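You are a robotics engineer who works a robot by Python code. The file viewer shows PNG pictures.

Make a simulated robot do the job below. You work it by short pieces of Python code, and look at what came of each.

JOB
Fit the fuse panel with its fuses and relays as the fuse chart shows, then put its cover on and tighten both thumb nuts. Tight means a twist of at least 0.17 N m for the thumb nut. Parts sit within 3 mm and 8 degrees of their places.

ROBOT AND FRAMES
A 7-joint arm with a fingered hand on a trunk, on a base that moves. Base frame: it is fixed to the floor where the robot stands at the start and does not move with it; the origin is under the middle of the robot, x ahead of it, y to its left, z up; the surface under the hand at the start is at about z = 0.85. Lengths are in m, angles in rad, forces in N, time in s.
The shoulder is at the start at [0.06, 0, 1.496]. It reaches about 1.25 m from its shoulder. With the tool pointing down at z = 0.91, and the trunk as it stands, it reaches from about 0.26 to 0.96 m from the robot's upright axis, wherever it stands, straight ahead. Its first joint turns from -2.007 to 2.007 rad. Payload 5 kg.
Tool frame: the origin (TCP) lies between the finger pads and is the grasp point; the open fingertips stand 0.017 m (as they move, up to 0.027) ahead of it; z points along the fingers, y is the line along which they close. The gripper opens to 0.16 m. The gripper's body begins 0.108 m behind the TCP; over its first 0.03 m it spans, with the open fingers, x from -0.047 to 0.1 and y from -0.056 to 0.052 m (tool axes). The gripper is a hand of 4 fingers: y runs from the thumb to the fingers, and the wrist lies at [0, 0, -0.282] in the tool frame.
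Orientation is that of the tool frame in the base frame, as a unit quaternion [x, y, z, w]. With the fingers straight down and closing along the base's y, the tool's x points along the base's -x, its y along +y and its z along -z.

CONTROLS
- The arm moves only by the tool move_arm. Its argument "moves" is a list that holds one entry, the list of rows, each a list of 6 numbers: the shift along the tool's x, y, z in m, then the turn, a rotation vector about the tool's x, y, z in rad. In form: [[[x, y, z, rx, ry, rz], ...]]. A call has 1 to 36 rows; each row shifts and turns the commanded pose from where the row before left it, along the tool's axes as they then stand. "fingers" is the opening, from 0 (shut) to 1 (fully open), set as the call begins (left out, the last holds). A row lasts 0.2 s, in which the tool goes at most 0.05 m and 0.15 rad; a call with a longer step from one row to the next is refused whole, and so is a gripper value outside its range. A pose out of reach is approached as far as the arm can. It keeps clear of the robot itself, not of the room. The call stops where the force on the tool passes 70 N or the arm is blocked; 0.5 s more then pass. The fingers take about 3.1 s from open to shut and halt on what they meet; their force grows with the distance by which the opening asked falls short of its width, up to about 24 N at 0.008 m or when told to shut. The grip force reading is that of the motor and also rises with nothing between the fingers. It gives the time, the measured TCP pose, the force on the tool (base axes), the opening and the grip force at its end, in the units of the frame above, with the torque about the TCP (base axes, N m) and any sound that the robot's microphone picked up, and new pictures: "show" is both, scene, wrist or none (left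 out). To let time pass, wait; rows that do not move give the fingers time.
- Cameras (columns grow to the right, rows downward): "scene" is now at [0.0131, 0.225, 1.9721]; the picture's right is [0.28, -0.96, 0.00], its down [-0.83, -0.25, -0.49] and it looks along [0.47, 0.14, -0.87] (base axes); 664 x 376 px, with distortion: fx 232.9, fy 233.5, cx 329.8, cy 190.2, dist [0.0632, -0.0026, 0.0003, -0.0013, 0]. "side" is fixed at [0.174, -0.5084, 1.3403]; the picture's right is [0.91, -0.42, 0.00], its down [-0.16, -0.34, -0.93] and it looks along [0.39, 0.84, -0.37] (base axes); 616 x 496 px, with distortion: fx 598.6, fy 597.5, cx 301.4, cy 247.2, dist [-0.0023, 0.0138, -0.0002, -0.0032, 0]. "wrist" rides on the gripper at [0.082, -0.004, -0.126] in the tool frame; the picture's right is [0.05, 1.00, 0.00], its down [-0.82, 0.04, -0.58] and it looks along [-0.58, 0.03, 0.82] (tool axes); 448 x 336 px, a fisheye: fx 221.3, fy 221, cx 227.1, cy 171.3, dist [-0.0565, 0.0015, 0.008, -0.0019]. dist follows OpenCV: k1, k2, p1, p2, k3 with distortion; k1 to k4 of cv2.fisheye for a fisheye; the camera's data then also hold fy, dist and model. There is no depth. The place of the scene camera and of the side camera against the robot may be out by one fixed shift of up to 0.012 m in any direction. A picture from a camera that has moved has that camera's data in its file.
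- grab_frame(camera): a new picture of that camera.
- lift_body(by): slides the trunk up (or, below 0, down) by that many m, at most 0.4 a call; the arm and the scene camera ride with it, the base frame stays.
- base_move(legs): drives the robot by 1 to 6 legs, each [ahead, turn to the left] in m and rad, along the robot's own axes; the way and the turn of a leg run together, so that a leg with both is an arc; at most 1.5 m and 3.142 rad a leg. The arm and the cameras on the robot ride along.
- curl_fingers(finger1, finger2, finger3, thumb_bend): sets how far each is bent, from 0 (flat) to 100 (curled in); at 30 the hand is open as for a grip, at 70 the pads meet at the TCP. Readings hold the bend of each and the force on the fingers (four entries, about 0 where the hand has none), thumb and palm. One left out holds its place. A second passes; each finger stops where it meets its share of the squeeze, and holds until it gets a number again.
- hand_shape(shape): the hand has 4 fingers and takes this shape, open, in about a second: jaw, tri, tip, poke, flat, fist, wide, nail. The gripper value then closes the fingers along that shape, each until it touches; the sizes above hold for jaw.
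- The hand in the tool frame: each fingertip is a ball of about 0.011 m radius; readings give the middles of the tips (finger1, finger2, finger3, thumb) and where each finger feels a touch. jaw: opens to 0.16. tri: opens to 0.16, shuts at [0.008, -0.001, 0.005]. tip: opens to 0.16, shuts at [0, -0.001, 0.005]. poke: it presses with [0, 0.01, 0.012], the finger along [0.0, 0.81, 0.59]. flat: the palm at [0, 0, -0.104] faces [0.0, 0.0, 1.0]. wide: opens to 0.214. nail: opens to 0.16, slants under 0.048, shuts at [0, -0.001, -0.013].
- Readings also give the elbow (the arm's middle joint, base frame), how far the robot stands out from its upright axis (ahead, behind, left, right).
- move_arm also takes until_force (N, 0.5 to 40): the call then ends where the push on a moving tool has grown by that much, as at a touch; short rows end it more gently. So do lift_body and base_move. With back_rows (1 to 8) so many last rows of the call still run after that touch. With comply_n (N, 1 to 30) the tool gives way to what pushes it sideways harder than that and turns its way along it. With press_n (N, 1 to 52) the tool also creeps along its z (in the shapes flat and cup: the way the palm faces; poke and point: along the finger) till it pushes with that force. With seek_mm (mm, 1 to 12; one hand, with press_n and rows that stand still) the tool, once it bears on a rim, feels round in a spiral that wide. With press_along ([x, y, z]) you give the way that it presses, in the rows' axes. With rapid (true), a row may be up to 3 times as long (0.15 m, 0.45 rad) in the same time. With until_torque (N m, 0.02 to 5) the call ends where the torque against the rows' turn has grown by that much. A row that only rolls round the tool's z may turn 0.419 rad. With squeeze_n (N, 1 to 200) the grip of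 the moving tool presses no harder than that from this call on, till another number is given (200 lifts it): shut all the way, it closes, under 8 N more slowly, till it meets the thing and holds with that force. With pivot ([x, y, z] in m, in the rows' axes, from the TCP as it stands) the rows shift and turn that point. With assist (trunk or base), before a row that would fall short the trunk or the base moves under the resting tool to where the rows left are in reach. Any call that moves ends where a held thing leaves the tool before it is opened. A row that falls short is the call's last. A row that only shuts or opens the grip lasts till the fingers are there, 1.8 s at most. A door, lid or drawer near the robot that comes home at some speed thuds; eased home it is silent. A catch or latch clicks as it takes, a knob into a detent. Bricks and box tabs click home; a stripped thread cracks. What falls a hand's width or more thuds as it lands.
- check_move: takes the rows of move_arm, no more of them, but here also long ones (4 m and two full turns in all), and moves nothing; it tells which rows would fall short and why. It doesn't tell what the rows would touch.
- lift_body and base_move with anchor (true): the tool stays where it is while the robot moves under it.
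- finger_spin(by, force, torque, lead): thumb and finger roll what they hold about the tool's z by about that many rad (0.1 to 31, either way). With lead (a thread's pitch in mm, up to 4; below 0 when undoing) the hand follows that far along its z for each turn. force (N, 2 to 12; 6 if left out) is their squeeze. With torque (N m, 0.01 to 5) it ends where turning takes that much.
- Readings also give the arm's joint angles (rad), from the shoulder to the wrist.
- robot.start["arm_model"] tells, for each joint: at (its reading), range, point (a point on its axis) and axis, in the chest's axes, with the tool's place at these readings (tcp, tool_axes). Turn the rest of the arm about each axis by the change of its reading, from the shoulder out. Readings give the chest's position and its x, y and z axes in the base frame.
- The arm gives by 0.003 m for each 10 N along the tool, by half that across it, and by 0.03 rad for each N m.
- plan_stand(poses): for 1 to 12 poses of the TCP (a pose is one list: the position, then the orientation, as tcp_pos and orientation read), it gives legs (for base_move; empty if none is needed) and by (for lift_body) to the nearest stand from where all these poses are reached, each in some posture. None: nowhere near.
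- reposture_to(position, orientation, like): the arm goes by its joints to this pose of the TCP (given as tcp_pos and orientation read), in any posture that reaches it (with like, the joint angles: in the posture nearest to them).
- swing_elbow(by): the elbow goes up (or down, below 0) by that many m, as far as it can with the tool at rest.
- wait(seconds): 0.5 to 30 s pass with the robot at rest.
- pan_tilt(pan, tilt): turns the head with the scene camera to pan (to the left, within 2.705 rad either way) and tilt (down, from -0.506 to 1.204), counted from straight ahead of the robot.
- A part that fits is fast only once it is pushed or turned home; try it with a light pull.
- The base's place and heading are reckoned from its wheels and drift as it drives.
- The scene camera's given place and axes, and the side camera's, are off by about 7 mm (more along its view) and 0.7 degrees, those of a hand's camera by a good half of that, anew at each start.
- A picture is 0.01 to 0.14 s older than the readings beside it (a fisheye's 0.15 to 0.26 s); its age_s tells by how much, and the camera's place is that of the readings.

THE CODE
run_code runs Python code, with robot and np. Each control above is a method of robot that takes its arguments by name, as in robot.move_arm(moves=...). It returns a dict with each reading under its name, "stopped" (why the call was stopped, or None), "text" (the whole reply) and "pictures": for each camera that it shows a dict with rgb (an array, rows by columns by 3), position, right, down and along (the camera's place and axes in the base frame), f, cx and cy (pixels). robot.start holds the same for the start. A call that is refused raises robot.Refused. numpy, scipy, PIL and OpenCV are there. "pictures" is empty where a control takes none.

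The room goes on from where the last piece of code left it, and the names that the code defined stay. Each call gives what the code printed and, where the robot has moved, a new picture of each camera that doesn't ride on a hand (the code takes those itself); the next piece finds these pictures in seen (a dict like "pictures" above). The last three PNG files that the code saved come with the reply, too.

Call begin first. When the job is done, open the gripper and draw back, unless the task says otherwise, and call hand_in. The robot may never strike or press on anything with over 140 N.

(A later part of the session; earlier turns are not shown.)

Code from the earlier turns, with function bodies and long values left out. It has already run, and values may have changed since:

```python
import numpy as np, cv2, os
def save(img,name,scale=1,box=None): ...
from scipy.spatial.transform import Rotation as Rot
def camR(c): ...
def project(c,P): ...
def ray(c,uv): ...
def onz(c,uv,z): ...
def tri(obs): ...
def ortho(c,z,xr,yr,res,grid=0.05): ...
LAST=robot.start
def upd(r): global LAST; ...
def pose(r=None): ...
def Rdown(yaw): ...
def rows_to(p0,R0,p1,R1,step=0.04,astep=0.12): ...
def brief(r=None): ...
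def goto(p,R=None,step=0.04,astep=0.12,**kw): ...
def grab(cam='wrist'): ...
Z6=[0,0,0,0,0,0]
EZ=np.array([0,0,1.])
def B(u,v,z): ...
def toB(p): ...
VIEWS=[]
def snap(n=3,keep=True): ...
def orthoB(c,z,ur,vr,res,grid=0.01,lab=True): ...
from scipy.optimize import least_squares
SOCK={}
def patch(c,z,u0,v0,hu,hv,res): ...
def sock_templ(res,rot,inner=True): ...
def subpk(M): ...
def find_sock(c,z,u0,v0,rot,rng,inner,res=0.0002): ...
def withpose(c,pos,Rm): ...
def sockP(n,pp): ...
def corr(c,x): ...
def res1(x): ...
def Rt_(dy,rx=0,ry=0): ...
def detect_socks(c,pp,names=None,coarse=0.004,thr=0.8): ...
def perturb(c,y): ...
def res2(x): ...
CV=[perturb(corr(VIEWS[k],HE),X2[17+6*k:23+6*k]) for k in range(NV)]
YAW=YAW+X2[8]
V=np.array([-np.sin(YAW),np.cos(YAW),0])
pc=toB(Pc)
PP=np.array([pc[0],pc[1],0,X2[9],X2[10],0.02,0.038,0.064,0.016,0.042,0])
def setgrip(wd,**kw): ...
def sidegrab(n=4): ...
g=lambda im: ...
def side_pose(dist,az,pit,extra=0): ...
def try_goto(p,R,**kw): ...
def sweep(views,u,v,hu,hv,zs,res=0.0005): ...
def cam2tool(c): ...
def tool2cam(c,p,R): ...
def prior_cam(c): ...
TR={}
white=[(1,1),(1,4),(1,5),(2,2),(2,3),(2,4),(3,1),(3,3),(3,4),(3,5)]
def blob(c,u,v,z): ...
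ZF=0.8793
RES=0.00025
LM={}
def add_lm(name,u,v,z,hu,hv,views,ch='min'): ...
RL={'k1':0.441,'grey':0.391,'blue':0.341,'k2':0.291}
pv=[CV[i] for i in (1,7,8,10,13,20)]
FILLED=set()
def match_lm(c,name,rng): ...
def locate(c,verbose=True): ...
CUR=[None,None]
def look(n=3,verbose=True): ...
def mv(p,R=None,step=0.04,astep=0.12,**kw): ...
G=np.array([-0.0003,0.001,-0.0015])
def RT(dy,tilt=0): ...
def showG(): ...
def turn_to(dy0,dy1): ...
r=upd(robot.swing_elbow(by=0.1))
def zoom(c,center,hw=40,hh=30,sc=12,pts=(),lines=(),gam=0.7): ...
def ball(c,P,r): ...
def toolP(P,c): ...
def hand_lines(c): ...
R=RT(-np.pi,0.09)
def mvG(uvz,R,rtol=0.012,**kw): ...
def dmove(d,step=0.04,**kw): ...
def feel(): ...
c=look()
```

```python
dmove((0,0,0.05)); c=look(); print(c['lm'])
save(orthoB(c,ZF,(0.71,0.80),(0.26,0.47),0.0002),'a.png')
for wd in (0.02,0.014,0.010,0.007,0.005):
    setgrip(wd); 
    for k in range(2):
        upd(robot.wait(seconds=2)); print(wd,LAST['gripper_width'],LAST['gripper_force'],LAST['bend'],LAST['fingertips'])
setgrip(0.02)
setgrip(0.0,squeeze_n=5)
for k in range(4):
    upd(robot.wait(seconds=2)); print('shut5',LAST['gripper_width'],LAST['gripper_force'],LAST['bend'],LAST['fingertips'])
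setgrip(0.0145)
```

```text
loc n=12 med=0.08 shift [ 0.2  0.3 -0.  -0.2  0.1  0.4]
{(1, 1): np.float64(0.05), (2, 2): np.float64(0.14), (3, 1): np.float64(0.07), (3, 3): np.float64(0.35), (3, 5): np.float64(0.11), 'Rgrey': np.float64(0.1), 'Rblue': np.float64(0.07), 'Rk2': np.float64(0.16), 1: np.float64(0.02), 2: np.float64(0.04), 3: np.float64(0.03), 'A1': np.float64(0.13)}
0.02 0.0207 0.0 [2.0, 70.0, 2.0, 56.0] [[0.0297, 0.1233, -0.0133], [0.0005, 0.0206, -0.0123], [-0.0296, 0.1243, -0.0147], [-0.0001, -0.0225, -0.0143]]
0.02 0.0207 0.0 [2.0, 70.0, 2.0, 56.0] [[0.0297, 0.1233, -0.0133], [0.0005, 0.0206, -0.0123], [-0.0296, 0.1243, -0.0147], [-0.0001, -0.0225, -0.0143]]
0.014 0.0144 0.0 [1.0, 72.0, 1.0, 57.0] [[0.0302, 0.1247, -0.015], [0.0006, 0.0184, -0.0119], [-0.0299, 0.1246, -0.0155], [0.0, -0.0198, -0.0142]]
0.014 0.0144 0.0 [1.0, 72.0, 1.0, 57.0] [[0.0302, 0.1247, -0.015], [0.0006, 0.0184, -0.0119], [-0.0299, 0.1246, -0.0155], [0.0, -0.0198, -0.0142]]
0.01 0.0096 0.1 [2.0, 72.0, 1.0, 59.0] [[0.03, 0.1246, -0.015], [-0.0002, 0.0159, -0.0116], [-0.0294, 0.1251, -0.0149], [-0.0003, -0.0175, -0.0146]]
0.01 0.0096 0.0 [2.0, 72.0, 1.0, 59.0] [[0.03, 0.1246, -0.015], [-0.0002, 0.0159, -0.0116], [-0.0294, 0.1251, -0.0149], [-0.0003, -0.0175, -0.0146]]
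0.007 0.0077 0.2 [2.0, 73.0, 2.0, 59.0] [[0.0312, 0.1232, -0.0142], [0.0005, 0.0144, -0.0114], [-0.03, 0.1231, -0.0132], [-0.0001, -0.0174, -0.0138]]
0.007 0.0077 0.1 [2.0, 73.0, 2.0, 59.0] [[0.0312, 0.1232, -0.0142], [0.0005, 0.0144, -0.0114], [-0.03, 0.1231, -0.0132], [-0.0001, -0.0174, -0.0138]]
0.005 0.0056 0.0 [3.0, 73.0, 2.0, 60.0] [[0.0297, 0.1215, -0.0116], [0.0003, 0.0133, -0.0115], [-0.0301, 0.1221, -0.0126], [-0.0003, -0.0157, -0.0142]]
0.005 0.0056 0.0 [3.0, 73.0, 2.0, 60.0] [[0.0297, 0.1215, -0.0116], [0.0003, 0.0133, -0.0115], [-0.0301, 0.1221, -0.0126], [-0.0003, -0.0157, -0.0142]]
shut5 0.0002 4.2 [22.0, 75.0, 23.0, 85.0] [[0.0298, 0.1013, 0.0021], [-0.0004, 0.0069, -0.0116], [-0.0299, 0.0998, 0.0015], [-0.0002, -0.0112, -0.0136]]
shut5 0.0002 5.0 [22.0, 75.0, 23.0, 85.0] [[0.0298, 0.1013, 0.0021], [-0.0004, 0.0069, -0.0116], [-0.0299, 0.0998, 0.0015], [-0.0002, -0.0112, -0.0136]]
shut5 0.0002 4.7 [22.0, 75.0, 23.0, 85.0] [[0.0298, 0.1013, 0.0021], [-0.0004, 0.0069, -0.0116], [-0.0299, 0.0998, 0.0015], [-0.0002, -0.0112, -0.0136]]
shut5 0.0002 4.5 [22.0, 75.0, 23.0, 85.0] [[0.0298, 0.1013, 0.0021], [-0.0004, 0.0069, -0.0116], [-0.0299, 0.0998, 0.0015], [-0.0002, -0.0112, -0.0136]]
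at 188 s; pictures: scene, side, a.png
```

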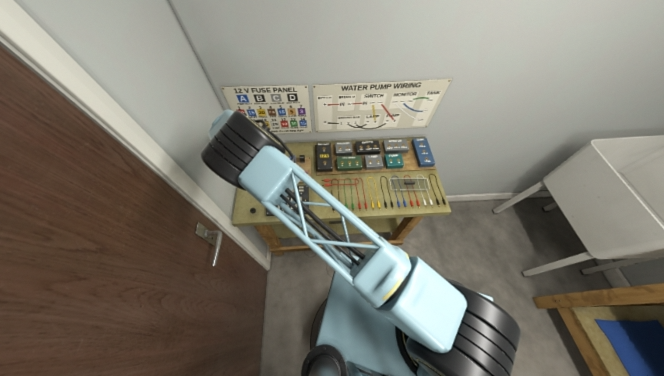

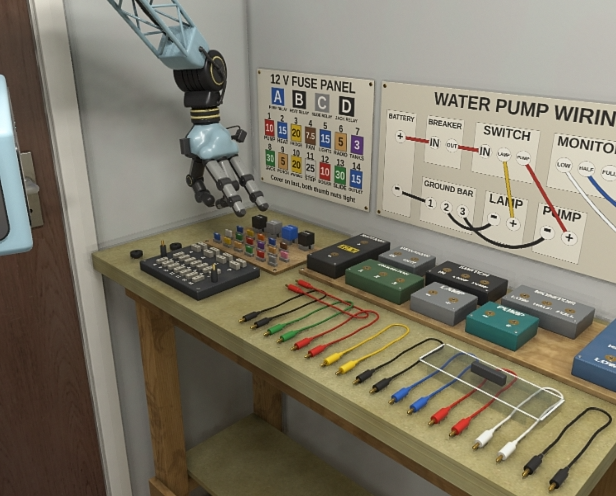

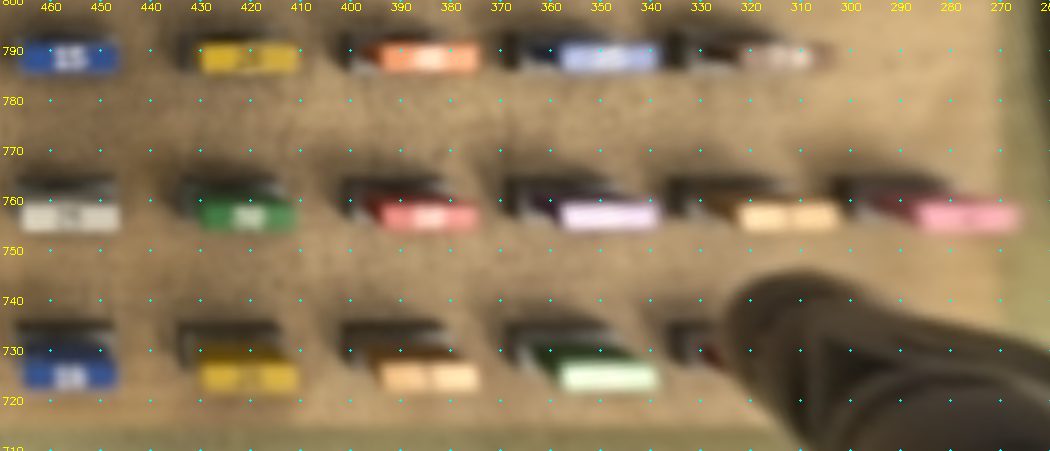

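```python
setgrip(0.0105); print(LAST['fingertips'])
R=RT(-np.pi,0.15)
def Gpos(): return toB(CUR[0]+CUR[1].apply(G))
for dv in (-0.008,0.013):
    mvG((0.7245,0.456+dv,0.895),R); c=look(1)
    mvG((0.7245,0.456+dv,0.885),R); c=look(1); showG()
    for i in range(22):
        dmove((0,0,-0.0006)); c=look(1,False); F=np.array(LAST['mean force']); ff=LAST['finger forces']
        print((Gpos()*1000).round(2),F,ff,LAST.get('touch'))
        if F[2]>2.5 or max(ff)>2.5: break
    print(LAST['fingertips'])
    dmove((0,0,0.012))
```

```text
[[0.0302, 0.1247, -0.0151], [-0.0003, 0.0163, -0.0124], [-0.0298, 0.1227, -0.0128], [-0.0004, -0.0175, -0.0143]]
  loc n=13 med=0.11 shift [ 0.8 -0.8  0.2  0.8  0.2  0.8]
  loc n=11 med=0.16 shift [ 1.6 -0.4 -0.6  0.8  0.4  0.7]
  G [725.48 447.92 884.41] F [0.2, -0.2, 0.3] ff [0.0, 0.1, 0.1, 0.0, 0.0, 0.1] w 0.0113
[725.53 447.94 884.43] [ 0.13 -0.01 -0.39] [0.0, 0.1, 0.1, 0.1, 0.0, 0.0] None
[724.82 447.47 883.39] [ 0.05 -0.01  0.12] [0.0, 0.0, 0.0, 0.0, 0.0, 0.0] None
[724.93 446.78 883.  ] [-0.05 -0.11 -0.3 ] [0.0, 0.1, 0.0, 0.0, 0.0, 0.0] None
[725.13 447.1  882.58] [-0.03 -0.08  0.16] [0.0, 0.0, 0.0, 0.0, 0.0, 0.0] None
[724.32 447.49 882.21] [0.25 0.14 0.07] [0.0, 0.0, 0.0, 0.0, 0.0, 0.0] None
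[724.63 447.23 880.99] [-0.41  0.   -0.15] [0.0, 0.0, 0.1, 0.0, 0.0, 0.0] None
[724.81 447.6  880.56] [-0.04 -0.15  0.04] [0.0, 0.0, 0.0, 0.0, 0.0, 0.1] None
[724.38 447.67 880.08] [-0.03  0.64  1.76] [0.0, 0.1, 0.0, 0.0, 1.2, 0.0] [None, None, None, [0.0001, -0.0158, -0.0021]]
[724.65 447.55 879.78] [ 0.12 -0.48  2.76] [0.0, 0.0, 0.0, 0.1, 2.7, 0.1] [None, None, None, [0.0, -0.0168, -0.002]]
[[0.0302, 0.1247, -0.0151], [-0.0003, 0.0163, -0.0124], [-0.0298, 0.1227, -0.0128], [-0.0004, -0.0175, -0.0143]]
  loc n=12 med=0.13 shift [ 1.  -0.7  0.2 -0.2 -1.   2.2]
  loc n=9 med=0.13 shift [ 0.8 -0.4  0.5  0.5 -0.6 -0.2]
  G [725.04 469.01 884.56] F [0.9, -0.4, -0.1] ff [0.0, 0.1, 0.1, 0.0, 0.0, 0.1] w 0.0109
[725.19 468.93 884.48] [-0.08  0.28 -0.25] [0.0, 0.0, 0.1, 0.1, 0.0, 0.0] None
[725.74 468.9  883.3 ] [ 0.4  -0.26 -0.08] [0.0, 0.1, 0.0, 0.0, 0.0, 0.0] None
[725.81 468.28 882.77] [ 0.17 -0.26 -0.09] [0.0, 0.0, 0.0, 0.0, 0.1, 0.0] None
[725.98 468.57 882.4 ] [ 0.16 -0.17  0.05] [0.0, 0.0, 0.0, 0.0, 0.0, 0.0] None
[726.16 468.89 882.03] [-0.07  0.15 -0.3 ] [0.0, 0.1, 0.1, 0.0, 0.0, 0.0] None
[726.34 469.27 881.56] [-0.11  0.22  0.02] [0.1, 0.0, 0.0, 0.0, 0.0, 0.1] None
[726.52 469.46 880.67] [ 0.21 -0.19 -0.17] [0.0, 0.0, 0.1, 0.0, 0.1, 0.0] None
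[726.51 469.43 880.63] [-0.16 -0.09  0.08] [0.1, 0.0, 0.1, 0.0, 0.0, 0.1] None
[726.33 468.98 879.24] [-0.22 -0.14 -0.16] [0.0, 0.1, 0.1, 0.0, 0.0, 0.0] None
[726.47 469.3  878.8 ] [0.09 0.09 0.09] [0.0, 0.0, 0.0, 0.0, 0.0, 0.0] None
[726.5 469.3 878.8] [-0.04  0.29  0.03] [0.0, 0.1, 0.0, 0.1, 0.0, 0.0] None
[725.68 469.72 877.3 ] [ 0.27 -0.26 -0.03] [0.0, 0.0, 0.1, 0.0, 0.0, 0.1] None
[726.83 468.74 876.65] [-0.23 -0.19 -0.22] [0.1, 0.1, 0.0, 0.0, 0.1, 0.0] None
[726.98 469.16 876.11] [ 0.3  -0.17  1.67] [0.1, 1.9, 0.0, 0.0, 0.0, 0.1] [None, [-0.0031, 0.0079, -0.0022], None, None]
[726.69 468.92 876.57] [ 0.17 -0.05  2.44] [0.0, 4.0, 0.0, 0.0, 0.0, 0.0] [None, [-0.0011, 0.0081, -0.002], None, None]
[[0.0302, 0.1247, -0.0151], [-0.0004, 0.0154, -0.0119], [-0.0298, 0.1227, -0.0128], [0.0004, -0.0187, -0.014]]
at 225 s; pictures: scene, side
```

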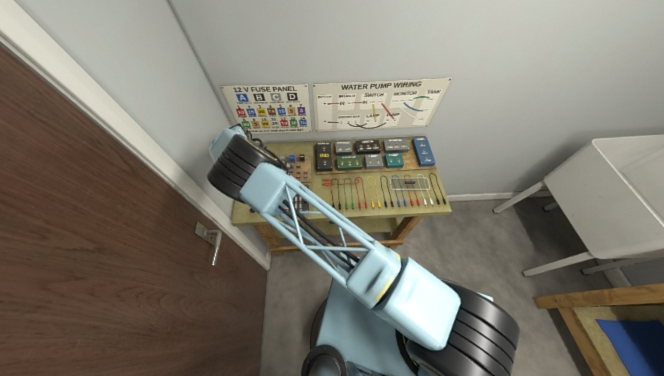

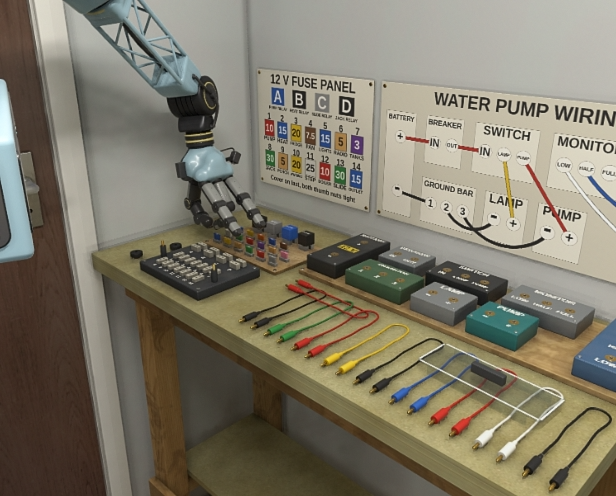

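```python
G=np.array([-0.0003,0.0003,-0.004])
def servo(uvz,R,tol=0.0006,n=4,verbose=False):
    for i in range(n):
        mvG(uvz,R); c=look(1,verbose)
        if np.abs(Gpos()-uvz).max()<tol: break
    return c
def fuse_lines(P,yaw_axis,col=(255,255,0),R=None):
    # P: middle of the top face; yaw_axis: direction of the long axis
    a=np.array(yaw_axis); dn=-EZ if R is None else R; b=np.cross(a,dn); L=[]
    q=lambda x,y,z:P+x*a+y*b+z*dn
    for z in (0,0.0132): L.append(([q(-.0095,-.0025,z),q(.0095,-.0025,z),q(.0095,.0025,z),q(-.0095,.0025,z),q(-.0095,-.0025,z)],col))
    for s_ in (-1,1): L.append(([q(s_*.002,0,.0132),q(s_*.002,0,.0198),q(s_*.0072,0,.0198),q(s_*.0072,0,.0132)],(255,0,255)))
    return L
setgrip(0.019); print(LAST['fingertips'],LAST['gripper_width'])
c=look(1)
c=servo((0.7245,0.456,0.887),R); showG()
c=servo((0.7245,0.456,0.8766),R); showG(); print(LAST.get('touch'))
c0=look()
im0=zoom(c0,project(c0,toolP(G,c0)),35,30,10,lines=fuse_lines(B(0.7245,0.456,ZF),V))
r=setgrip(0.008,squeeze_n=6); print(r['text'])
c1=look(); showG()
im1=zoom(c1,project(c1,toolP(G,c1)),35,30,10,lines=fuse_lines(B(0.7245,0.456,ZF),V))
save(np.hstack([im0,im1]),'a.png')
```

```text
[[0.0302, 0.1247, -0.0151], [0.0, 0.0195, -0.0124], [-0.0298, 0.1227, -0.0128], [0.0002, -0.0217, -0.0141]] 0.0163
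  loc n=13 med=0.09 shift [0.9 0.3 0.3 1.  0.1 0.5]
  G [724.52 455.59 887.3 ] F [0.2, 0.6, 0.7] ff [0.0, 0.0, 0.0, 0.1, 0.0, 0.0] w 0.0163
  G [724.92 456.   876.97] F [-0.5, 0.6, -0.1] ff [0.0, 0.0, 0.0, 0.1, 0.0, 0.1] w 0.0163
None
  loc n=12 med=0.11 shift [ 0.6 -0.2  0.2 -0.3  0.1 -0.8]
t: 234.1
tcp_pos: [0.5312, 0.6707, 0.8739]
orientation: [0.982, 0.171, 0.014, 0.074]
ft_force: [0.4, -0.2, 0.6]
mean force: [0.54, 0.03, 0.38]
wrist_torque: [0.0, -0.02, 0.0]
gripper_width: 0.0116
gripper_force: 6.4
shape: nail
bend: [21.0, 72.0, 16.0, 58.0]
finger forces: [0.0, 4.7, 0.0, 0.0, 4.2, 0.0]
fingertips: [[0.0294, 0.1031, -0.0003], [0.0006, 0.0155, -0.0116], [-0.0299, 0.107, -0.0011], [0.0003, -0.0177, -0.0143]]
touch: [-, [0.0006, 0.0105, -0.0032], -, [-0.0003, -0.0088, -0.0018]]
joint angles: [-1.23, 1.372, -0.475, 1.059, 0.457, 0.899, 2.014]
elbow: [0.243, 0.4605, 1.4304]
trunk travel left (down, up): [-0.725, 0.265]
robot x, y, heading: [-0.0006, 0.0006, -0.004]
stands out: [0.626, 0.31, 0.78, 0.35]
chest position: [0.0001, 0.0008, 1.37]
chest axes: [[1.0, 0.0, -0.0001], [0.0, 1.0, -0.0004], [0.0001, 0.0004, 1.0]]
head pan, tilt: [0.29, 1.054]
  loc n=8 med=0.15 shift [ 1.1  0.3 -0.4 -0.   1.   0.4]
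  G [724.96 455.86 877.83] F [0.8, -0.3, 2.0] ff [2.1, 4.3, 0.1, 0.0, 3.9, 0.0] w 0.0112
at 235 s; pictures: scene, side, a.png
```

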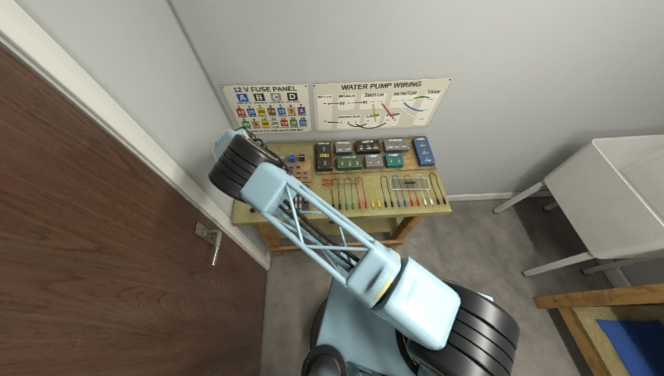

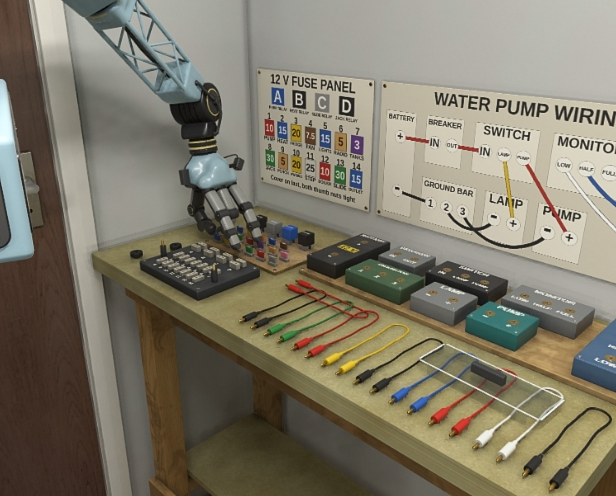

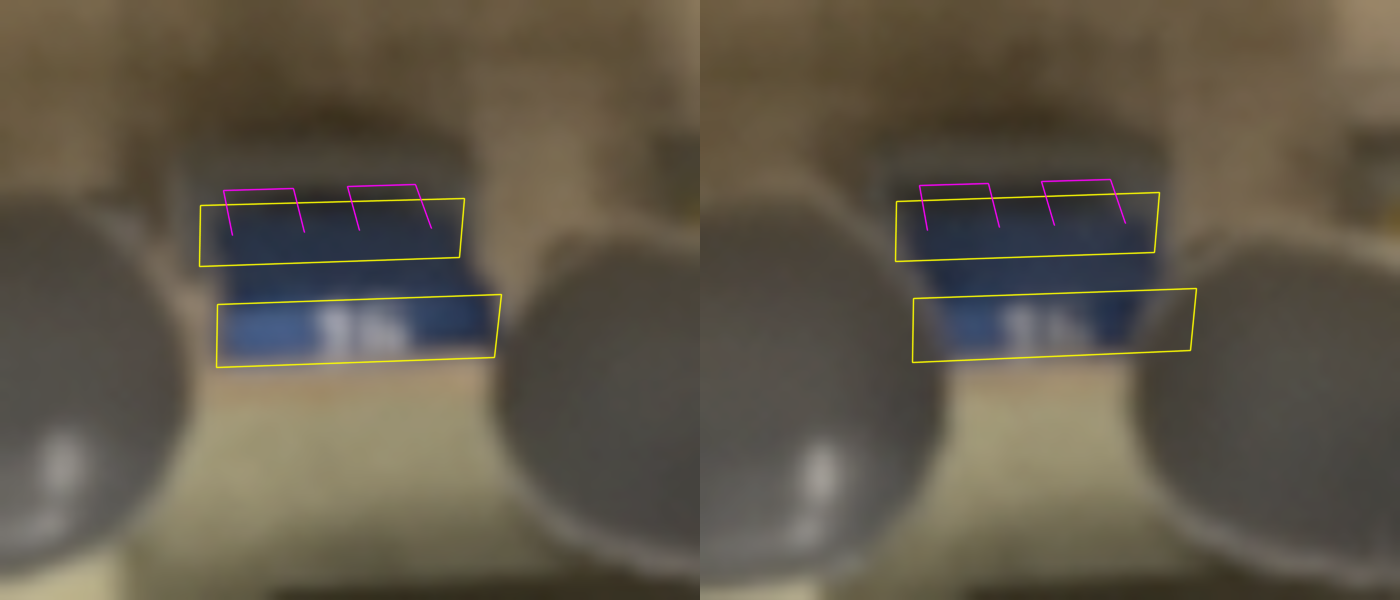

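```python
print(LAST['text'])
for k in range(3):
    dmove((0,0,0.004),step=0.001); upd(robot.wait(seconds=0.5)); print(LAST['mean force'],LAST['gripper_width'],LAST['finger forces'],LAST['bend'],LAST.get('touch'))
dmove((0,0,0.03),step=0.005)
c2=look(); showG(); print(LAST['text'])
save(zoom(c2,project(c2,toolP(G,c2)),35,30,16),'a.png')
save(c2['rgb'],'b.png',3)
```

```text
t: 234.8
tcp_pos: [0.5313, 0.6705, 0.8746]
orientation: [0.982, 0.17, 0.017, 0.077]
ft_force: [0.8, -0.3, 2.0]
mean force: [0.36, -0.19, 1.66]
wrist_torque: [-0.19, -0.13, -0.03]
gripper_width: 0.0112
gripper_force: 6.0
shape: nail
bend: [24.0, 72.0, 20.0, 58.0]
finger forces: [2.1, 4.3, 0.1, 0.0, 3.9, 0.0]
fingertips: [[0.0298, 0.0983, 0.003], [0.0006, 0.0155, -0.0116], [-0.0295, 0.102, 0.0018], [0.0003, -0.0177, -0.0143]]
touch: [[0.03, 0.0985, 0.0124], [0.001, 0.0103, -0.0024], -, [-0.0015, -0.0086, -0.0014]]
joint angles: [-1.234, 1.372, -0.478, 1.058, 0.456, 0.902, 2.019]
elbow: [0.2386, 0.4618, 1.4332]
trunk travel left (down, up): [-0.725, 0.265]
robot x, y, heading: [-0.0006, 0.0006, -0.004]
stands out: [0.625, 0.31, 0.781, 0.35]
chest position: [0.0, 0.0007, 1.37]
chest axes: [[1.0, 0.0, 0.0], [0.0, 1.0, -0.0003], [0.0, 0.0003, 1.0]]
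head pan, tilt: [0.29, 1.054]
STOPPED stopped in row 4: the held thing left the tool; the commanded pose is now the measured one
[0.01, 0.16, 0.01] 0.0084 [0.1, 0.1, 0.0, 0.1, 0.0, 0.1] [1.0, 73.0, 2.0, 59.0] None
[0.11, 0.18, 0.22] 0.0084 [0.1, 0.1, 0.1, 0.1, 0.1, 0.0] [1.0, 73.0, 2.0, 59.0] None
[-0.5, 0.39, -0.04] 0.0084 [0.0, 0.0, 0.1, 0.1, 0.0, 0.0] [1.0, 73.0, 2.0, 59.0] None
  loc n=12 med=0.09 shift [ 0.4 -0.7  0.1 -0.2  0.7  1.4]
  G [725.25 456.85 916.79] F [1.4, 0.3, -0.1] ff [0.0, 0.0, 0.0, 0.0, 0.0, 0.1] w 0.0084
t: 242.6
tcp_pos: [0.5318, 0.6718, 0.913]
orientation: [0.982, 0.17, 0.016, 0.077]
ft_force: [1.4, 0.3, -0.1]
mean force: [0.37, 0.1, -0.02]
wrist_torque: [-0.02, 0.01, 0.0]
gripper_width: 0.0084
gripper_force: 0.1
shape: nail
bend: [1.0, 73.0, 2.0, 59.0]
finger forces: [0.0, 0.0, 0.0, 0.0, 0.0, 0.1]
fingertips: [[0.0304, 0.1245, -0.0155], [-0.0003, 0.0149, -0.0119], [-0.0304, 0.1245, -0.0137], [-0.0005, -0.0167, -0.0141]]
joint angles: [-1.243, 1.311, -0.485, 1.098, 0.443, 0.925, 2.012]
elbow: [0.235, 0.4595, 1.4622]
trunk travel left (down, up): [-0.725, 0.265]
robot x, y, heading: [-0.0006, 0.0006, -0.004]
stands out: [0.626, 0.31, 0.782, 0.35]
chest position: [0.0001, 0.0008, 1.37]
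chest axes: [[1.0, 0.0, -0.0001], [0.0, 1.0, -0.0004], [0.0001, 0.0004, 1.0]]
head pan, tilt: [0.29, 1.054]
at 243 s; pictures: scene, side, a.png, b.png
```

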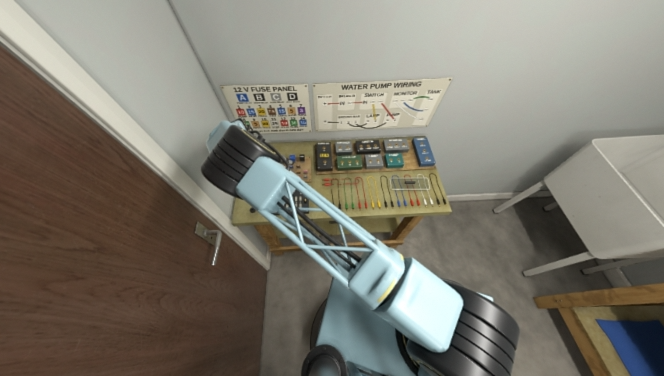

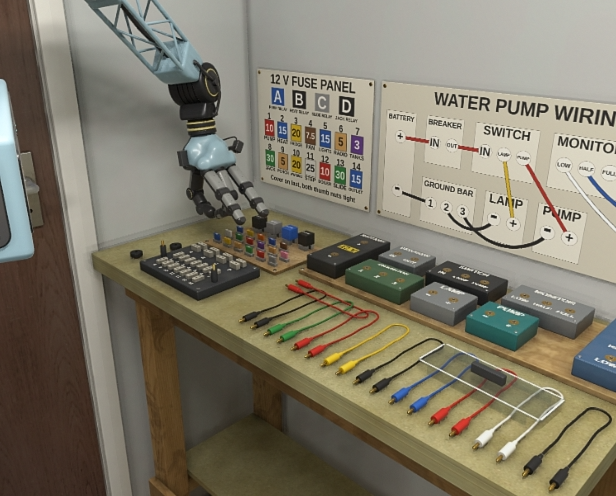

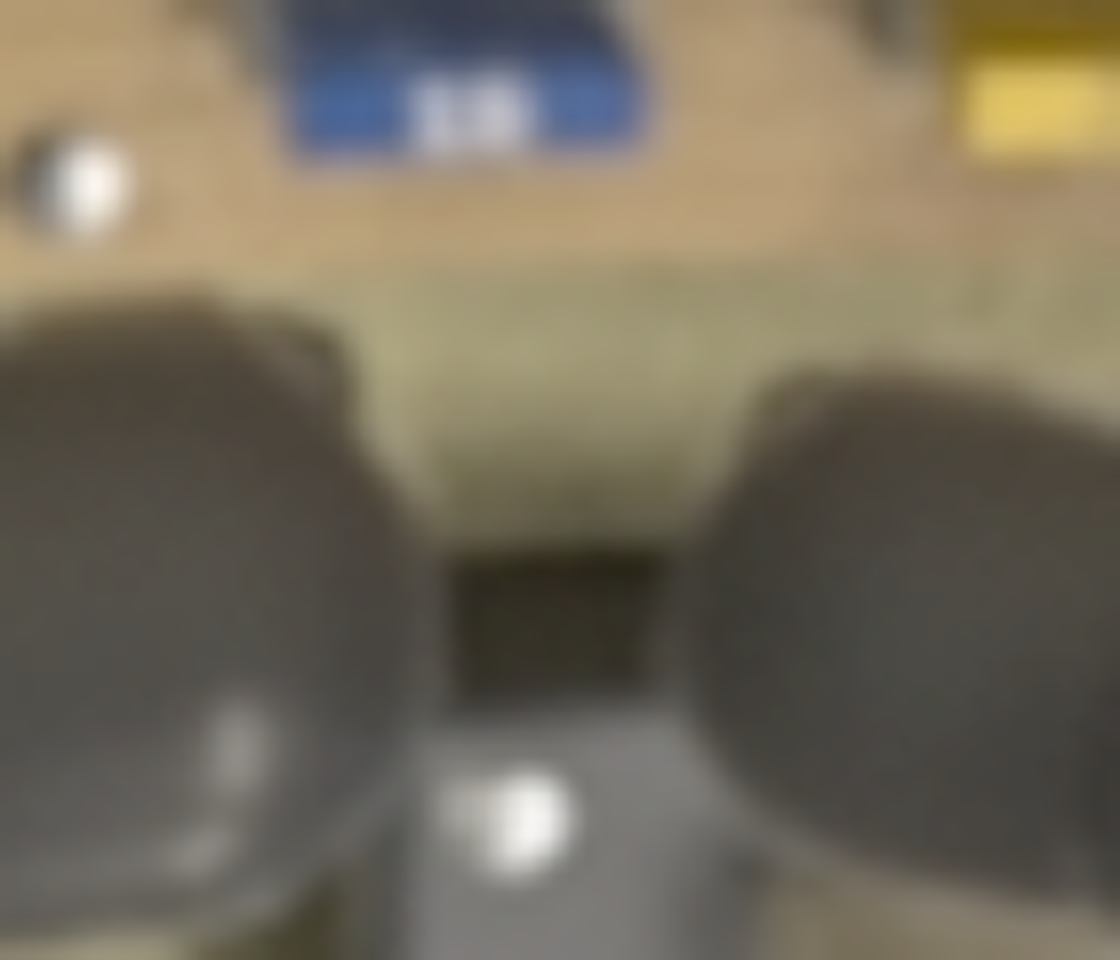

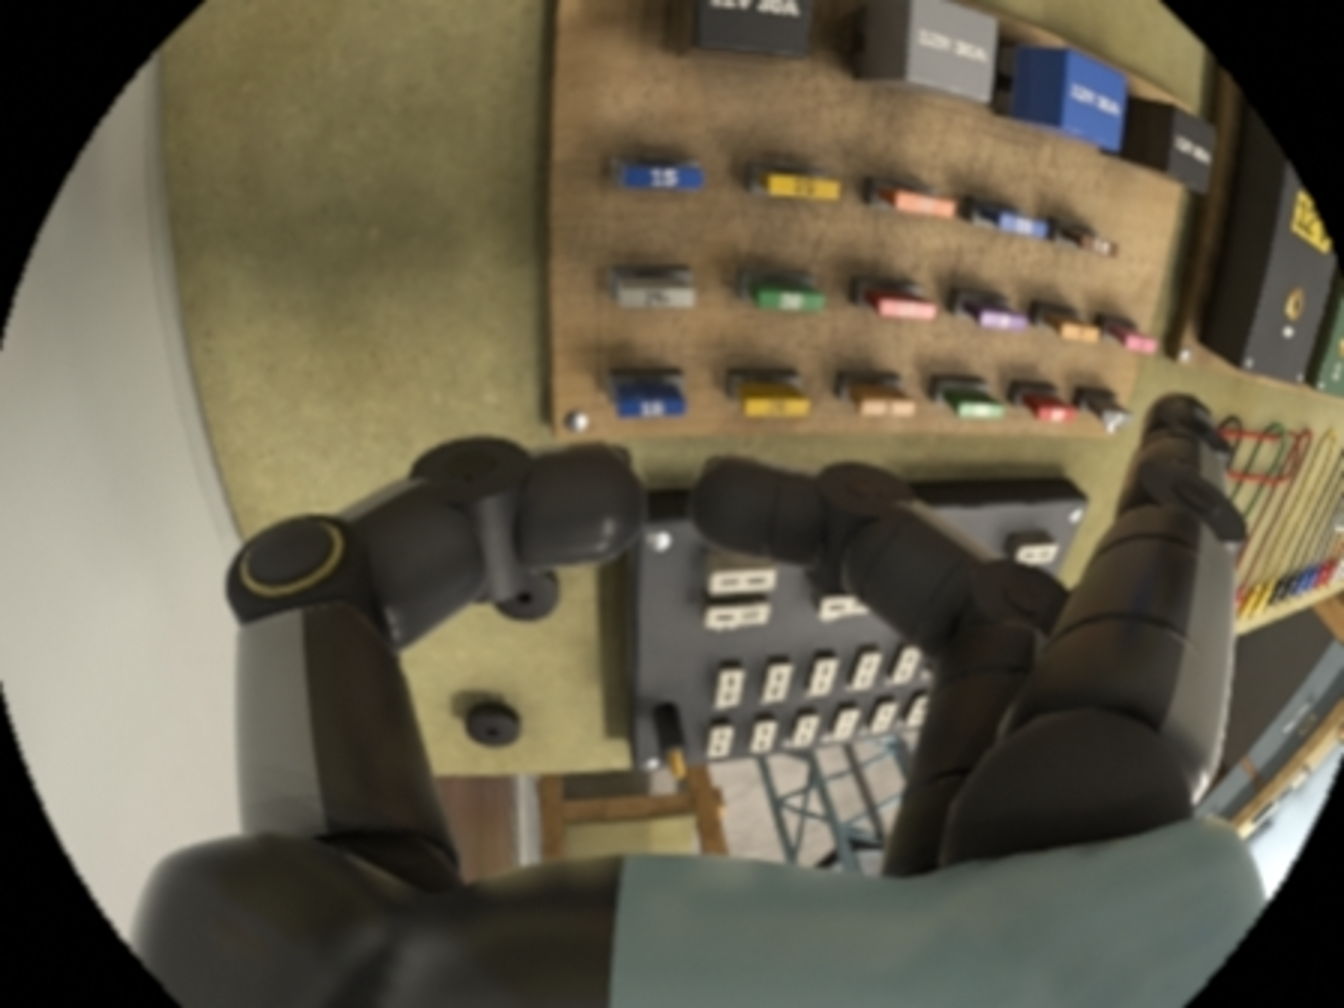

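```python
dmove((0,0,0.03))
def st(tag=''): print(tag,'t',LAST['t'],'w',LAST['gripper_width'],'g',LAST['gripper_force'],LAST['shape'],LAST['bend'],LAST['finger forces'],LAST['fingertips'])
for sq in (2,6,12):
    setgrip(0.012); upd(robot.move_arm(moves=[[Z6]],fingers=0,squeeze_n=sq)); st('shut %d'%sq)
    for k in range(3): upd(robot.wait(seconds=1)); st()
upd(robot.curl_fingers(finger1=0,finger3=0)); st('curl0')
for k in range(2): upd(robot.wait(seconds=1)); st()
dmove((0,0,0.003)); st('moved')
upd(robot.curl_fingers(finger1=100,finger3=100)); st('curl100')
for k in range(2): upd(robot.wait(seconds=1)); st()
setgrip(0.016); st('open')
```

```text
shut 2 t 245.4 w 0.0 g 1.7 nail [4.0, 75.0, 6.0, 85.0] [0.1, 0.1, 0.1, 0.1, 0.1, 0.0] [[0.0299, 0.1219, -0.0115], [0.0001, 0.01, -0.0125], [-0.0292, 0.12, -0.0114], [-0.0002, -0.0122, -0.014]]
 t 246.4 w 0.0 g 1.8 nail [9.0, 75.0, 9.0, 85.0] [0.1, 0.1, 0.0, 0.0, 0.0, 0.0] [[0.0292, 0.1162, -0.0071], [0.0001, 0.01, -0.0125], [-0.0297, 0.1158, -0.0081], [-0.0002, -0.0122, -0.014]]
 t 247.4 w 0.0 g 2.2 nail [9.0, 75.0, 9.0, 85.0] [0.1, 0.0, 0.0, 0.1, 0.1, 0.0] [[0.0292, 0.1162, -0.0071], [0.0001, 0.01, -0.0125], [-0.0297, 0.1158, -0.0081], [-0.0002, -0.0122, -0.014]]
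 t 248.4 w 0.0 g 1.8 nail [9.0, 75.0, 9.0, 85.0] [0.1, 0.0, 0.0, 0.0, 0.0, 0.0] [[0.0292, 0.1162, -0.0071], [0.0001, 0.01, -0.0125], [-0.0297, 0.1158, -0.0081], [-0.0002, -0.0122, -0.014]]
shut 6 t 250.9 w 0.0 g 6.2 nail [6.0, 75.0, 6.0, 85.0] [0.0, 0.0, 0.0, 0.0, 0.0, 0.0] [[0.0307, 0.1187, -0.0101], [0.0001, 0.0074, -0.0119], [-0.03, 0.1201, -0.0103], [-0.0003, -0.0115, -0.0134]]
 t 251.9 w 0.0 g 6.0 nail [25.0, 75.0, 23.0, 85.0] [0.1, 0.0, 0.1, 0.0, 0.0, 0.1] [[0.0294, 0.0971, 0.0042], [0.0001, 0.0074, -0.0119], [-0.0297, 0.0987, 0.0026], [-0.0003, -0.0115, -0.0134]]
 t 252.9 w 0.0 g 5.8 nail [27.0, 75.0, 27.0, 85.0] [0.0, 0.1, 0.0, 0.0, 0.0, 0.0] [[0.03, 0.0938, 0.0047], [0.0001, 0.0074, -0.0119], [-0.0305, 0.0944, 0.0028], [-0.0003, -0.0115, -0.0134]]
 t 253.9 w 0.0 g 6.5 nail [27.0, 75.0, 27.0, 85.0] [0.0, 0.1, 0.1, 0.0, 0.0, 0.0] [[0.03, 0.0938, 0.0047], [0.0001, 0.0074, -0.0119], [-0.0305, 0.0944, 0.0028], [-0.0003, -0.0115, -0.0134]]
shut 12 t 256.7 w 0.0 g 12.0 nail [3.0, 75.0, 2.0, 85.0] [0.0, 0.0, 0.0, 0.1, 0.0, 0.1] [[0.03, 0.1231, -0.0132], [0.0, 0.0081, -0.0109], [-0.0304, 0.1239, -0.0147], [-0.0004, -0.0122, -0.0143]]
 t 257.7 w 0.0 g 12.3 nail [23.0, 76.0, 23.0, 86.0] [0.1, 0.0, 0.0, 0.1, 0.0, 0.0] [[0.0305, 0.0989, 0.003], [0.0004, 0.0059, -0.0118], [-0.0299, 0.0999, 0.0033], [0.0004, -0.0112, -0.0135]]
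 t 258.7 w 0.0 g 11.6 nail [27.0, 76.0, 27.0, 86.0] [0.1, 0.0, 0.0, 0.1, 0.0, 0.0] [[0.0301, 0.0936, 0.0044], [0.0004, 0.0059, -0.0118], [-0.03, 0.0946, 0.0051], [0.0004, -0.0112, -0.0135]]
 t 259.7 w 0.0 g 12.0 nail [27.0, 76.0, 27.0, 86.0] [0.0, 0.0, 0.0, 0.0, 0.1, 0.1] [[0.0301, 0.0936, 0.0044], [0.0004, 0.0059, -0.0118], [-0.03, 0.0946, 0.0051], [0.0004, -0.0112, -0.0135]]
curl0 t 261.0 w 0.1175 g 0.2 fingers [8.0, 76.0, 8.0, 86.0] [0.1, 0.1, 0.1, 0.0, 0.0, 0.0] [[0.0298, 0.118, -0.0089], [0.0004, 0.0059, -0.0118], [-0.0295, 0.1182, -0.01], [0.0004, -0.0112, -0.0135]]
 t 262.0 w 0.124 g 0.0 fingers [1.0, 76.0, 0.0, 86.0] [0.0, 0.0, 0.0, 0.0, 0.1, 0.1] [[0.0309, 0.1238, -0.014], [0.0004, 0.0059, -0.0118], [-0.0296, 0.1266, -0.016], [0.0004, -0.0112, -0.0135]]
 t 263.0 w 0.1281 g 0.1 fingers [0.0, 76.0, 0.0, 86.0] [0.0, 0.0, 0.0, 0.1, 0.0, 0.0] [[0.0299, 0.1282, -0.0183], [0.0004, 0.0059, -0.0118], [-0.0296, 0.1266, -0.016], [0.0004, -0.0112, -0.0135]]
moved t 263.5 w 0.1281 g 0.0 fingers [0.0, 76.0, 0.0, 86.0] [0.0, 0.1, 0.1, 0.0, 0.1, 0.0] [[0.0299, 0.1282, -0.0183], [0.0004, 0.0059, -0.0118], [-0.0296, 0.1266, -0.016], [0.0004, -0.0112, -0.0135]]
curl100 t 264.8 w 0.1067 g 0.0 fingers [17.0, 76.0, 20.0, 86.0] [0.0, 0.1, 0.0, 0.0, 0.0, 0.0] [[0.0299, 0.1057, 0.0005], [0.0004, 0.0059, -0.0118], [-0.0295, 0.1045, 0.0009], [0.0004, -0.0112, -0.0135]]
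 t 265.8 w 0.0857 g 0.1 fingers [34.0, 76.0, 35.0, 86.0] [0.0, 0.0, 0.0, 0.0, 0.0, 0.0] [[0.0299, 0.0806, 0.0108], [0.0004, 0.0059, -0.0118], [-0.0299, 0.0804, 0.0113], [0.0004, -0.0112, -0.0135]]
 t 266.8 w 0.0644 g 0.0 fingers [45.0, 75.0, 46.0, 61.0] [0.0, 0.0, 0.0, 0.0, 0.0, 0.0] [[0.0306, 0.0572, 0.0173], [0.0007, 0.0079, -0.0103], [-0.0302, 0.0556, 0.0154], [-0.0005, -0.0095, -0.0158]]
open t 269.0 w 0.0155 g 0.0 nail [2.0, 71.0, 1.0, 57.0] [0.1, 0.1, 0.1, 0.0, 0.0, 0.1] [[0.0291, 0.1255, -0.0154], [0.0003, 0.0172, -0.0123], [-0.0304, 0.1258, -0.0157], [0.0003, -0.0208, -0.0136]]
at 269 s; pictures: scene, side
```

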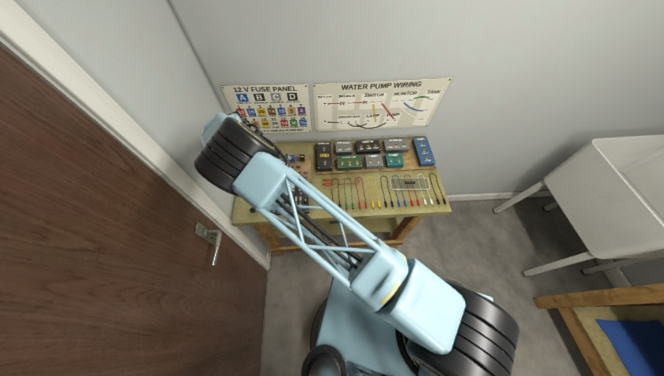

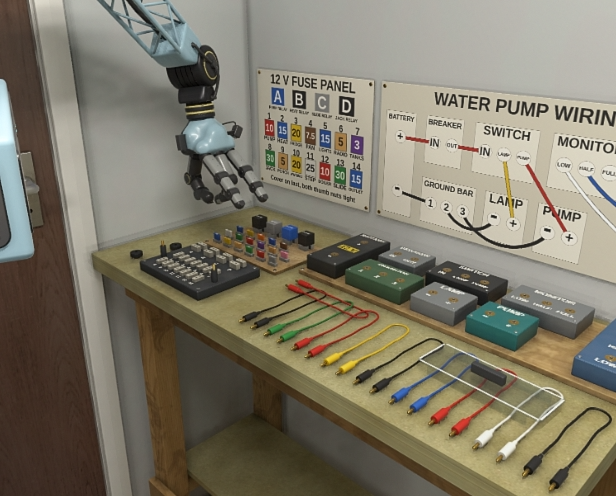

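```python
def st2(tag=''): print(tag,(Gpos()*1000).round(1),'w',LAST['gripper_width'],'g',LAST['gripper_force'],'mF',LAST.get('mean force'),LAST['bend'],LAST['finger forces'],'tips',LAST['fingertips'][1],LAST['fingertips'][3],'touch',LAST.get('touch'))
setgrip(0.021)
R=RT(-np.pi,0.11)
c=look(1)
c=servo((0.7245,0.456,0.887),R); showG()
c=servo((0.7245,0.456,0.8755),R); st2('down')
r=upd(robot.move_arm(moves=[[Z6]],fingers=0.006/0.16,squeeze_n=6)); st2('closed')
upd(robot.curl_fingers(finger1=0,finger3=0)); st2('curl')
for k in range(3):
    c1=look(1,False); st2()
c1=look()
save(zoom(c1,project(c1,toolP(G,c1)),35,30,12,lines=fuse_lines(B(0.7245,0.456,ZF),V)),'a.png')
```

```text
loc n=9 med=0.12 shift [ 0.5 -0.1 -0.6 -0.1  0.5  0.1]
  G [724.59 456.14 887.15] F [-0.1, -0.2, 0.3] ff [0.1, 0.1, 0.0, 0.1, 0.1, 0.1] w 0.0209
down [724.8 456.3 875.4] w 0.0204 g 0.0 mF [0.03, 0.17, 0.65] [2.0, 70.0, 1.0, 55.0] [0.1, 0.7, 0.1, 0.1, 0.1, 0.1] tips [0.0, 0.0206, -0.0117] [0.0006, -0.0228, -0.014] touch [None, [-0.0001, 0.0279, -0.003], None, None]
closed [724.8 456.3 875.4] w 0.0137 g 5.1 mF [0.14, -0.76, 1.03] [13.0, 72.0, 12.0, 57.0] [0.0, 4.8, 0.0, 0.0, 2.0, 0.0] tips [-0.0002, 0.0163, -0.0118] [-0.0002, -0.0199, -0.0147] touch [None, [0.0004, 0.0091, -0.005], None, [-0.0001, -0.0099, -0.0061]]
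curl [724.8 456.3 875.4] w 0.1258 g 4.0 mF [0.82, -1.68, 2.49] [7.0, 72.0, 8.0, 57.0] [0.0, 5.1, 0.0, 0.0, 2.1, 0.0] tips [-0.0002, 0.0163, -0.0118] [-0.0002, -0.0199, -0.0147] touch [None, [0.0, 0.0088, -0.0047], None, [0.0004, -0.0103, -0.007]]
 [724.8 455.8 876.1] w 0.1261 g 3.7 mF [0.72, -1.87, 2.55] [7.0, 72.0, 7.0, 57.0] [0.0, 5.2, 0.1, 0.0, 2.1, 0.0] tips [-0.0002, 0.0163, -0.0118] [-0.0002, -0.0199, -0.0147] touch [None, [0.0002, 0.0091, -0.0047], None, [0.0006, -0.01, -0.0077]]
 [724.8 455.8 876.1] w 0.1261 g 4.2 mF [0.5, -1.84, 2.36] [7.0, 72.0, 7.0, 57.0] [0.0, 5.3, 0.0, 0.1, 2.0, 0.0] tips [-0.0002, 0.0163, -0.0118] [-0.0002, -0.0199, -0.0147] touch [None, [-0.0003, 0.01, -0.0045], None, [0.0, -0.01, -0.0061]]
 [724.8 455.8 876.1] w 0.1261 g 3.6 mF [0.79, -1.91, 2.34] [7.0, 72.0, 7.0, 57.0] [0.0, 5.3, 0.2, 0.0, 2.0, 0.0] tips [-0.0002, 0.0163, -0.0118] [-0.0002, -0.0199, -0.0147] touch [None, [0.0003, 0.0094, -0.0049], None, [0.0, -0.01, -0.007]]
  loc n=8 med=0.09 shift [ 0.9 -0.6  0.8 -0.6 -0.4 -0.3]
at 281 s; pictures: scene, side, a.png
```

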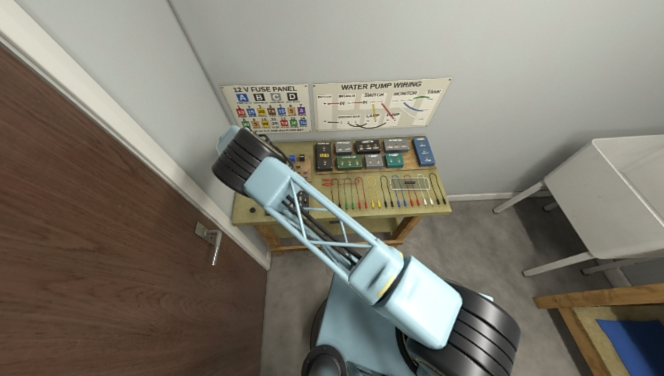

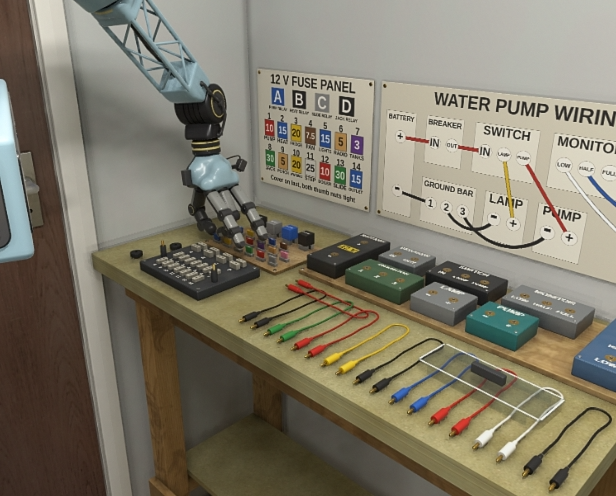

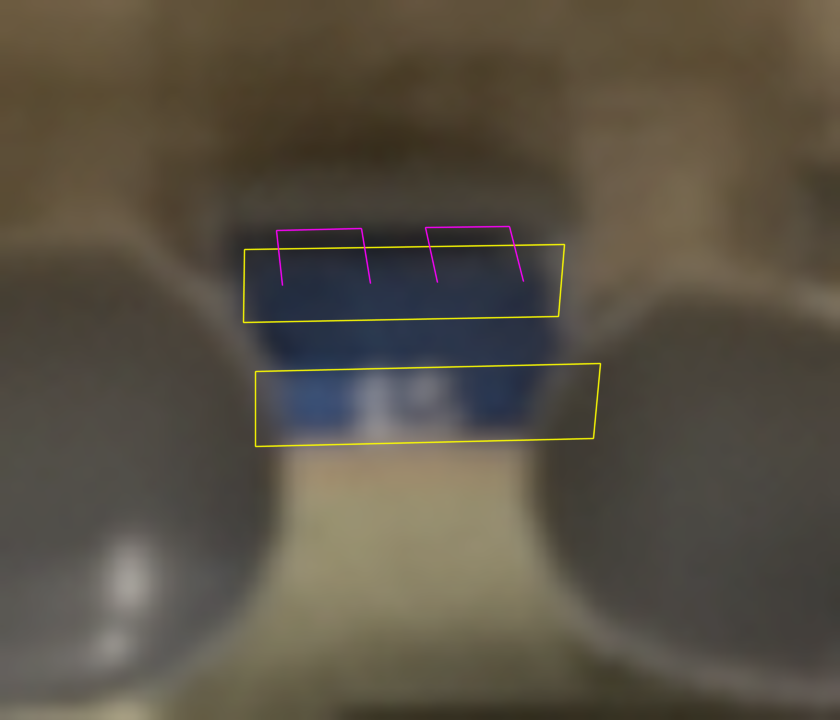

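```python
ims=[]
for k in range(10):
    r=dmove((0,0,0.001)); c=look(1,False); st2()
    if k in (2,5,9): ims.append(zoom(c,project(c,toolP(G,c)),25,25,10))
    if max(LAST['finger forces'])<0.4: ims.append(zoom(c,project(c,toolP(G,c)),25,25,10)); break
save(np.hstack(ims),'a.png')
```

```text
[724.9 456.1 877.2] w 0.1266 g 3.5 mF [0.36, -0.87, 1.25] [7.0, 72.0, 7.0, 57.0] [0.1, 4.6, 0.0, 0.0, 2.3, 0.0] tips [0.0002, 0.0174, -0.0133] [-0.0002, -0.0199, -0.0147] touch [None, [-0.0007, 0.0086, -0.0053], None, [-0.0001, -0.0095, -0.0041]]
 [724.3 456.3 877.8] w 0.1264 g 4.5 mF [0.75, -0.36, 0.38] [7.0, 73.0, 7.0, 57.0] [0.0, 5.1, 0.1, 0.1, 2.8, 0.0] tips [0.0005, 0.0152, -0.0126] [0.0005, -0.0189, -0.014] touch [None, [-0.0011, 0.0079, -0.0047], None, [-0.0005, -0.0108, -0.0031]]
 [724.8 456.3 878.6] w 0.1265 g 3.2 mF [0.09, -0.87, 0.21] [7.0, 73.0, 7.0, 57.0] [0.1, 4.3, 0.0, 0.0, 3.3, 0.0] tips [0.0005, 0.0152, -0.0126] [0.0005, -0.0189, -0.014] touch [None, [-0.0006, 0.0079, -0.0047], None, [-0.0001, -0.0115, -0.0026]]
 [724.2 456.2 879.9] w 0.1276 g 4.7 mF [0.32, 0.39, -0.1] [6.0, 73.0, 6.0, 57.0] [0.0, 4.9, 0.0, 0.0, 3.7, 0.0] tips [0.0005, 0.0152, -0.0126] [0.0005, -0.0189, -0.014] touch [None, [-0.0011, 0.0074, -0.0042], None, [-0.001, -0.0108, -0.0038]]
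 [724.5 456.6 880.4] w 0.1331 g 3.9 mF [0.18, -0.26, -0.27] [1.0, 73.0, 1.0, 57.0] [0.0, 4.6, 0.0, 0.0, 3.5, 0.0] tips [0.0005, 0.0152, -0.0126] [0.0005, -0.0189, -0.014] touch [None, [-0.0008, 0.008, -0.0046], None, [-0.001, -0.0103, -0.0038]]
 [724.6 455.9 882. ] w 0.1331 g 4.0 mF [-0.01, -0.06, 0.14] [1.0, 73.0, 1.0, 57.0] [0.0, 4.5, 0.1, 0.0, 3.4, 0.0] tips [0.0005, 0.0152, -0.0126] [0.0005, -0.0189, -0.014] touch [None, [0.0, 0.0079, -0.0037], None, [-0.0004, -0.0107, -0.0039]]
 [724.8 456.3 882.5] w 0.1331 g 3.7 mF [0.2, 0.12, -0.08] [1.0, 73.0, 1.0, 57.0] [0.0, 4.5, 0.1, 0.0, 3.4, 0.0] tips [0.0005, 0.0152, -0.0126] [0.0005, -0.0189, -0.014] touch [None, [-0.0001, 0.0083, -0.0032], None, [0.0008, -0.0116, -0.0043]]
 [724.9 455.6 883.1] w 0.1331 g 3.6 mF [0.09, -0.18, -0.1] [1.0, 73.0, 1.0, 57.0] [0.1, 4.5, 0.1, 0.0, 3.5, 0.1] tips [0.0005, 0.0152, -0.0126] [0.0005, -0.0189, -0.014] touch [None, [-0.0001, 0.0079, -0.0044], None, [-0.0002, -0.0111, -0.0041]]
 [725.  456.  884.7] w 0.1331 g 3.8 mF [-0.06, -0.11, -0.05] [1.0, 73.0, 1.0, 57.0] [0.1, 4.5, 0.0, 0.1, 3.4, 0.0] tips [0.0005, 0.0152, -0.0126] [0.0005, -0.0189, -0.014] touch [None, [-0.0001, 0.0081, -0.0044], None, [0.0, -0.0117, -0.004]]
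 [725.1 455.2 885.3] w 0.1331 g 3.7 mF [-0.12, 0.14, -0.02] [1.0, 73.0, 1.0, 57.0] [0.0, 4.5, 0.0, 0.0, 3.4, 0.0] tips [0.0005, 0.0152, -0.0126] [0.0005, -0.0189, -0.014] touch [None, [0.0004, 0.0074, -0.004], None, [0.0, -0.0108, -0.0045]]
at 293 s; pictures: scene, side, a.png
```

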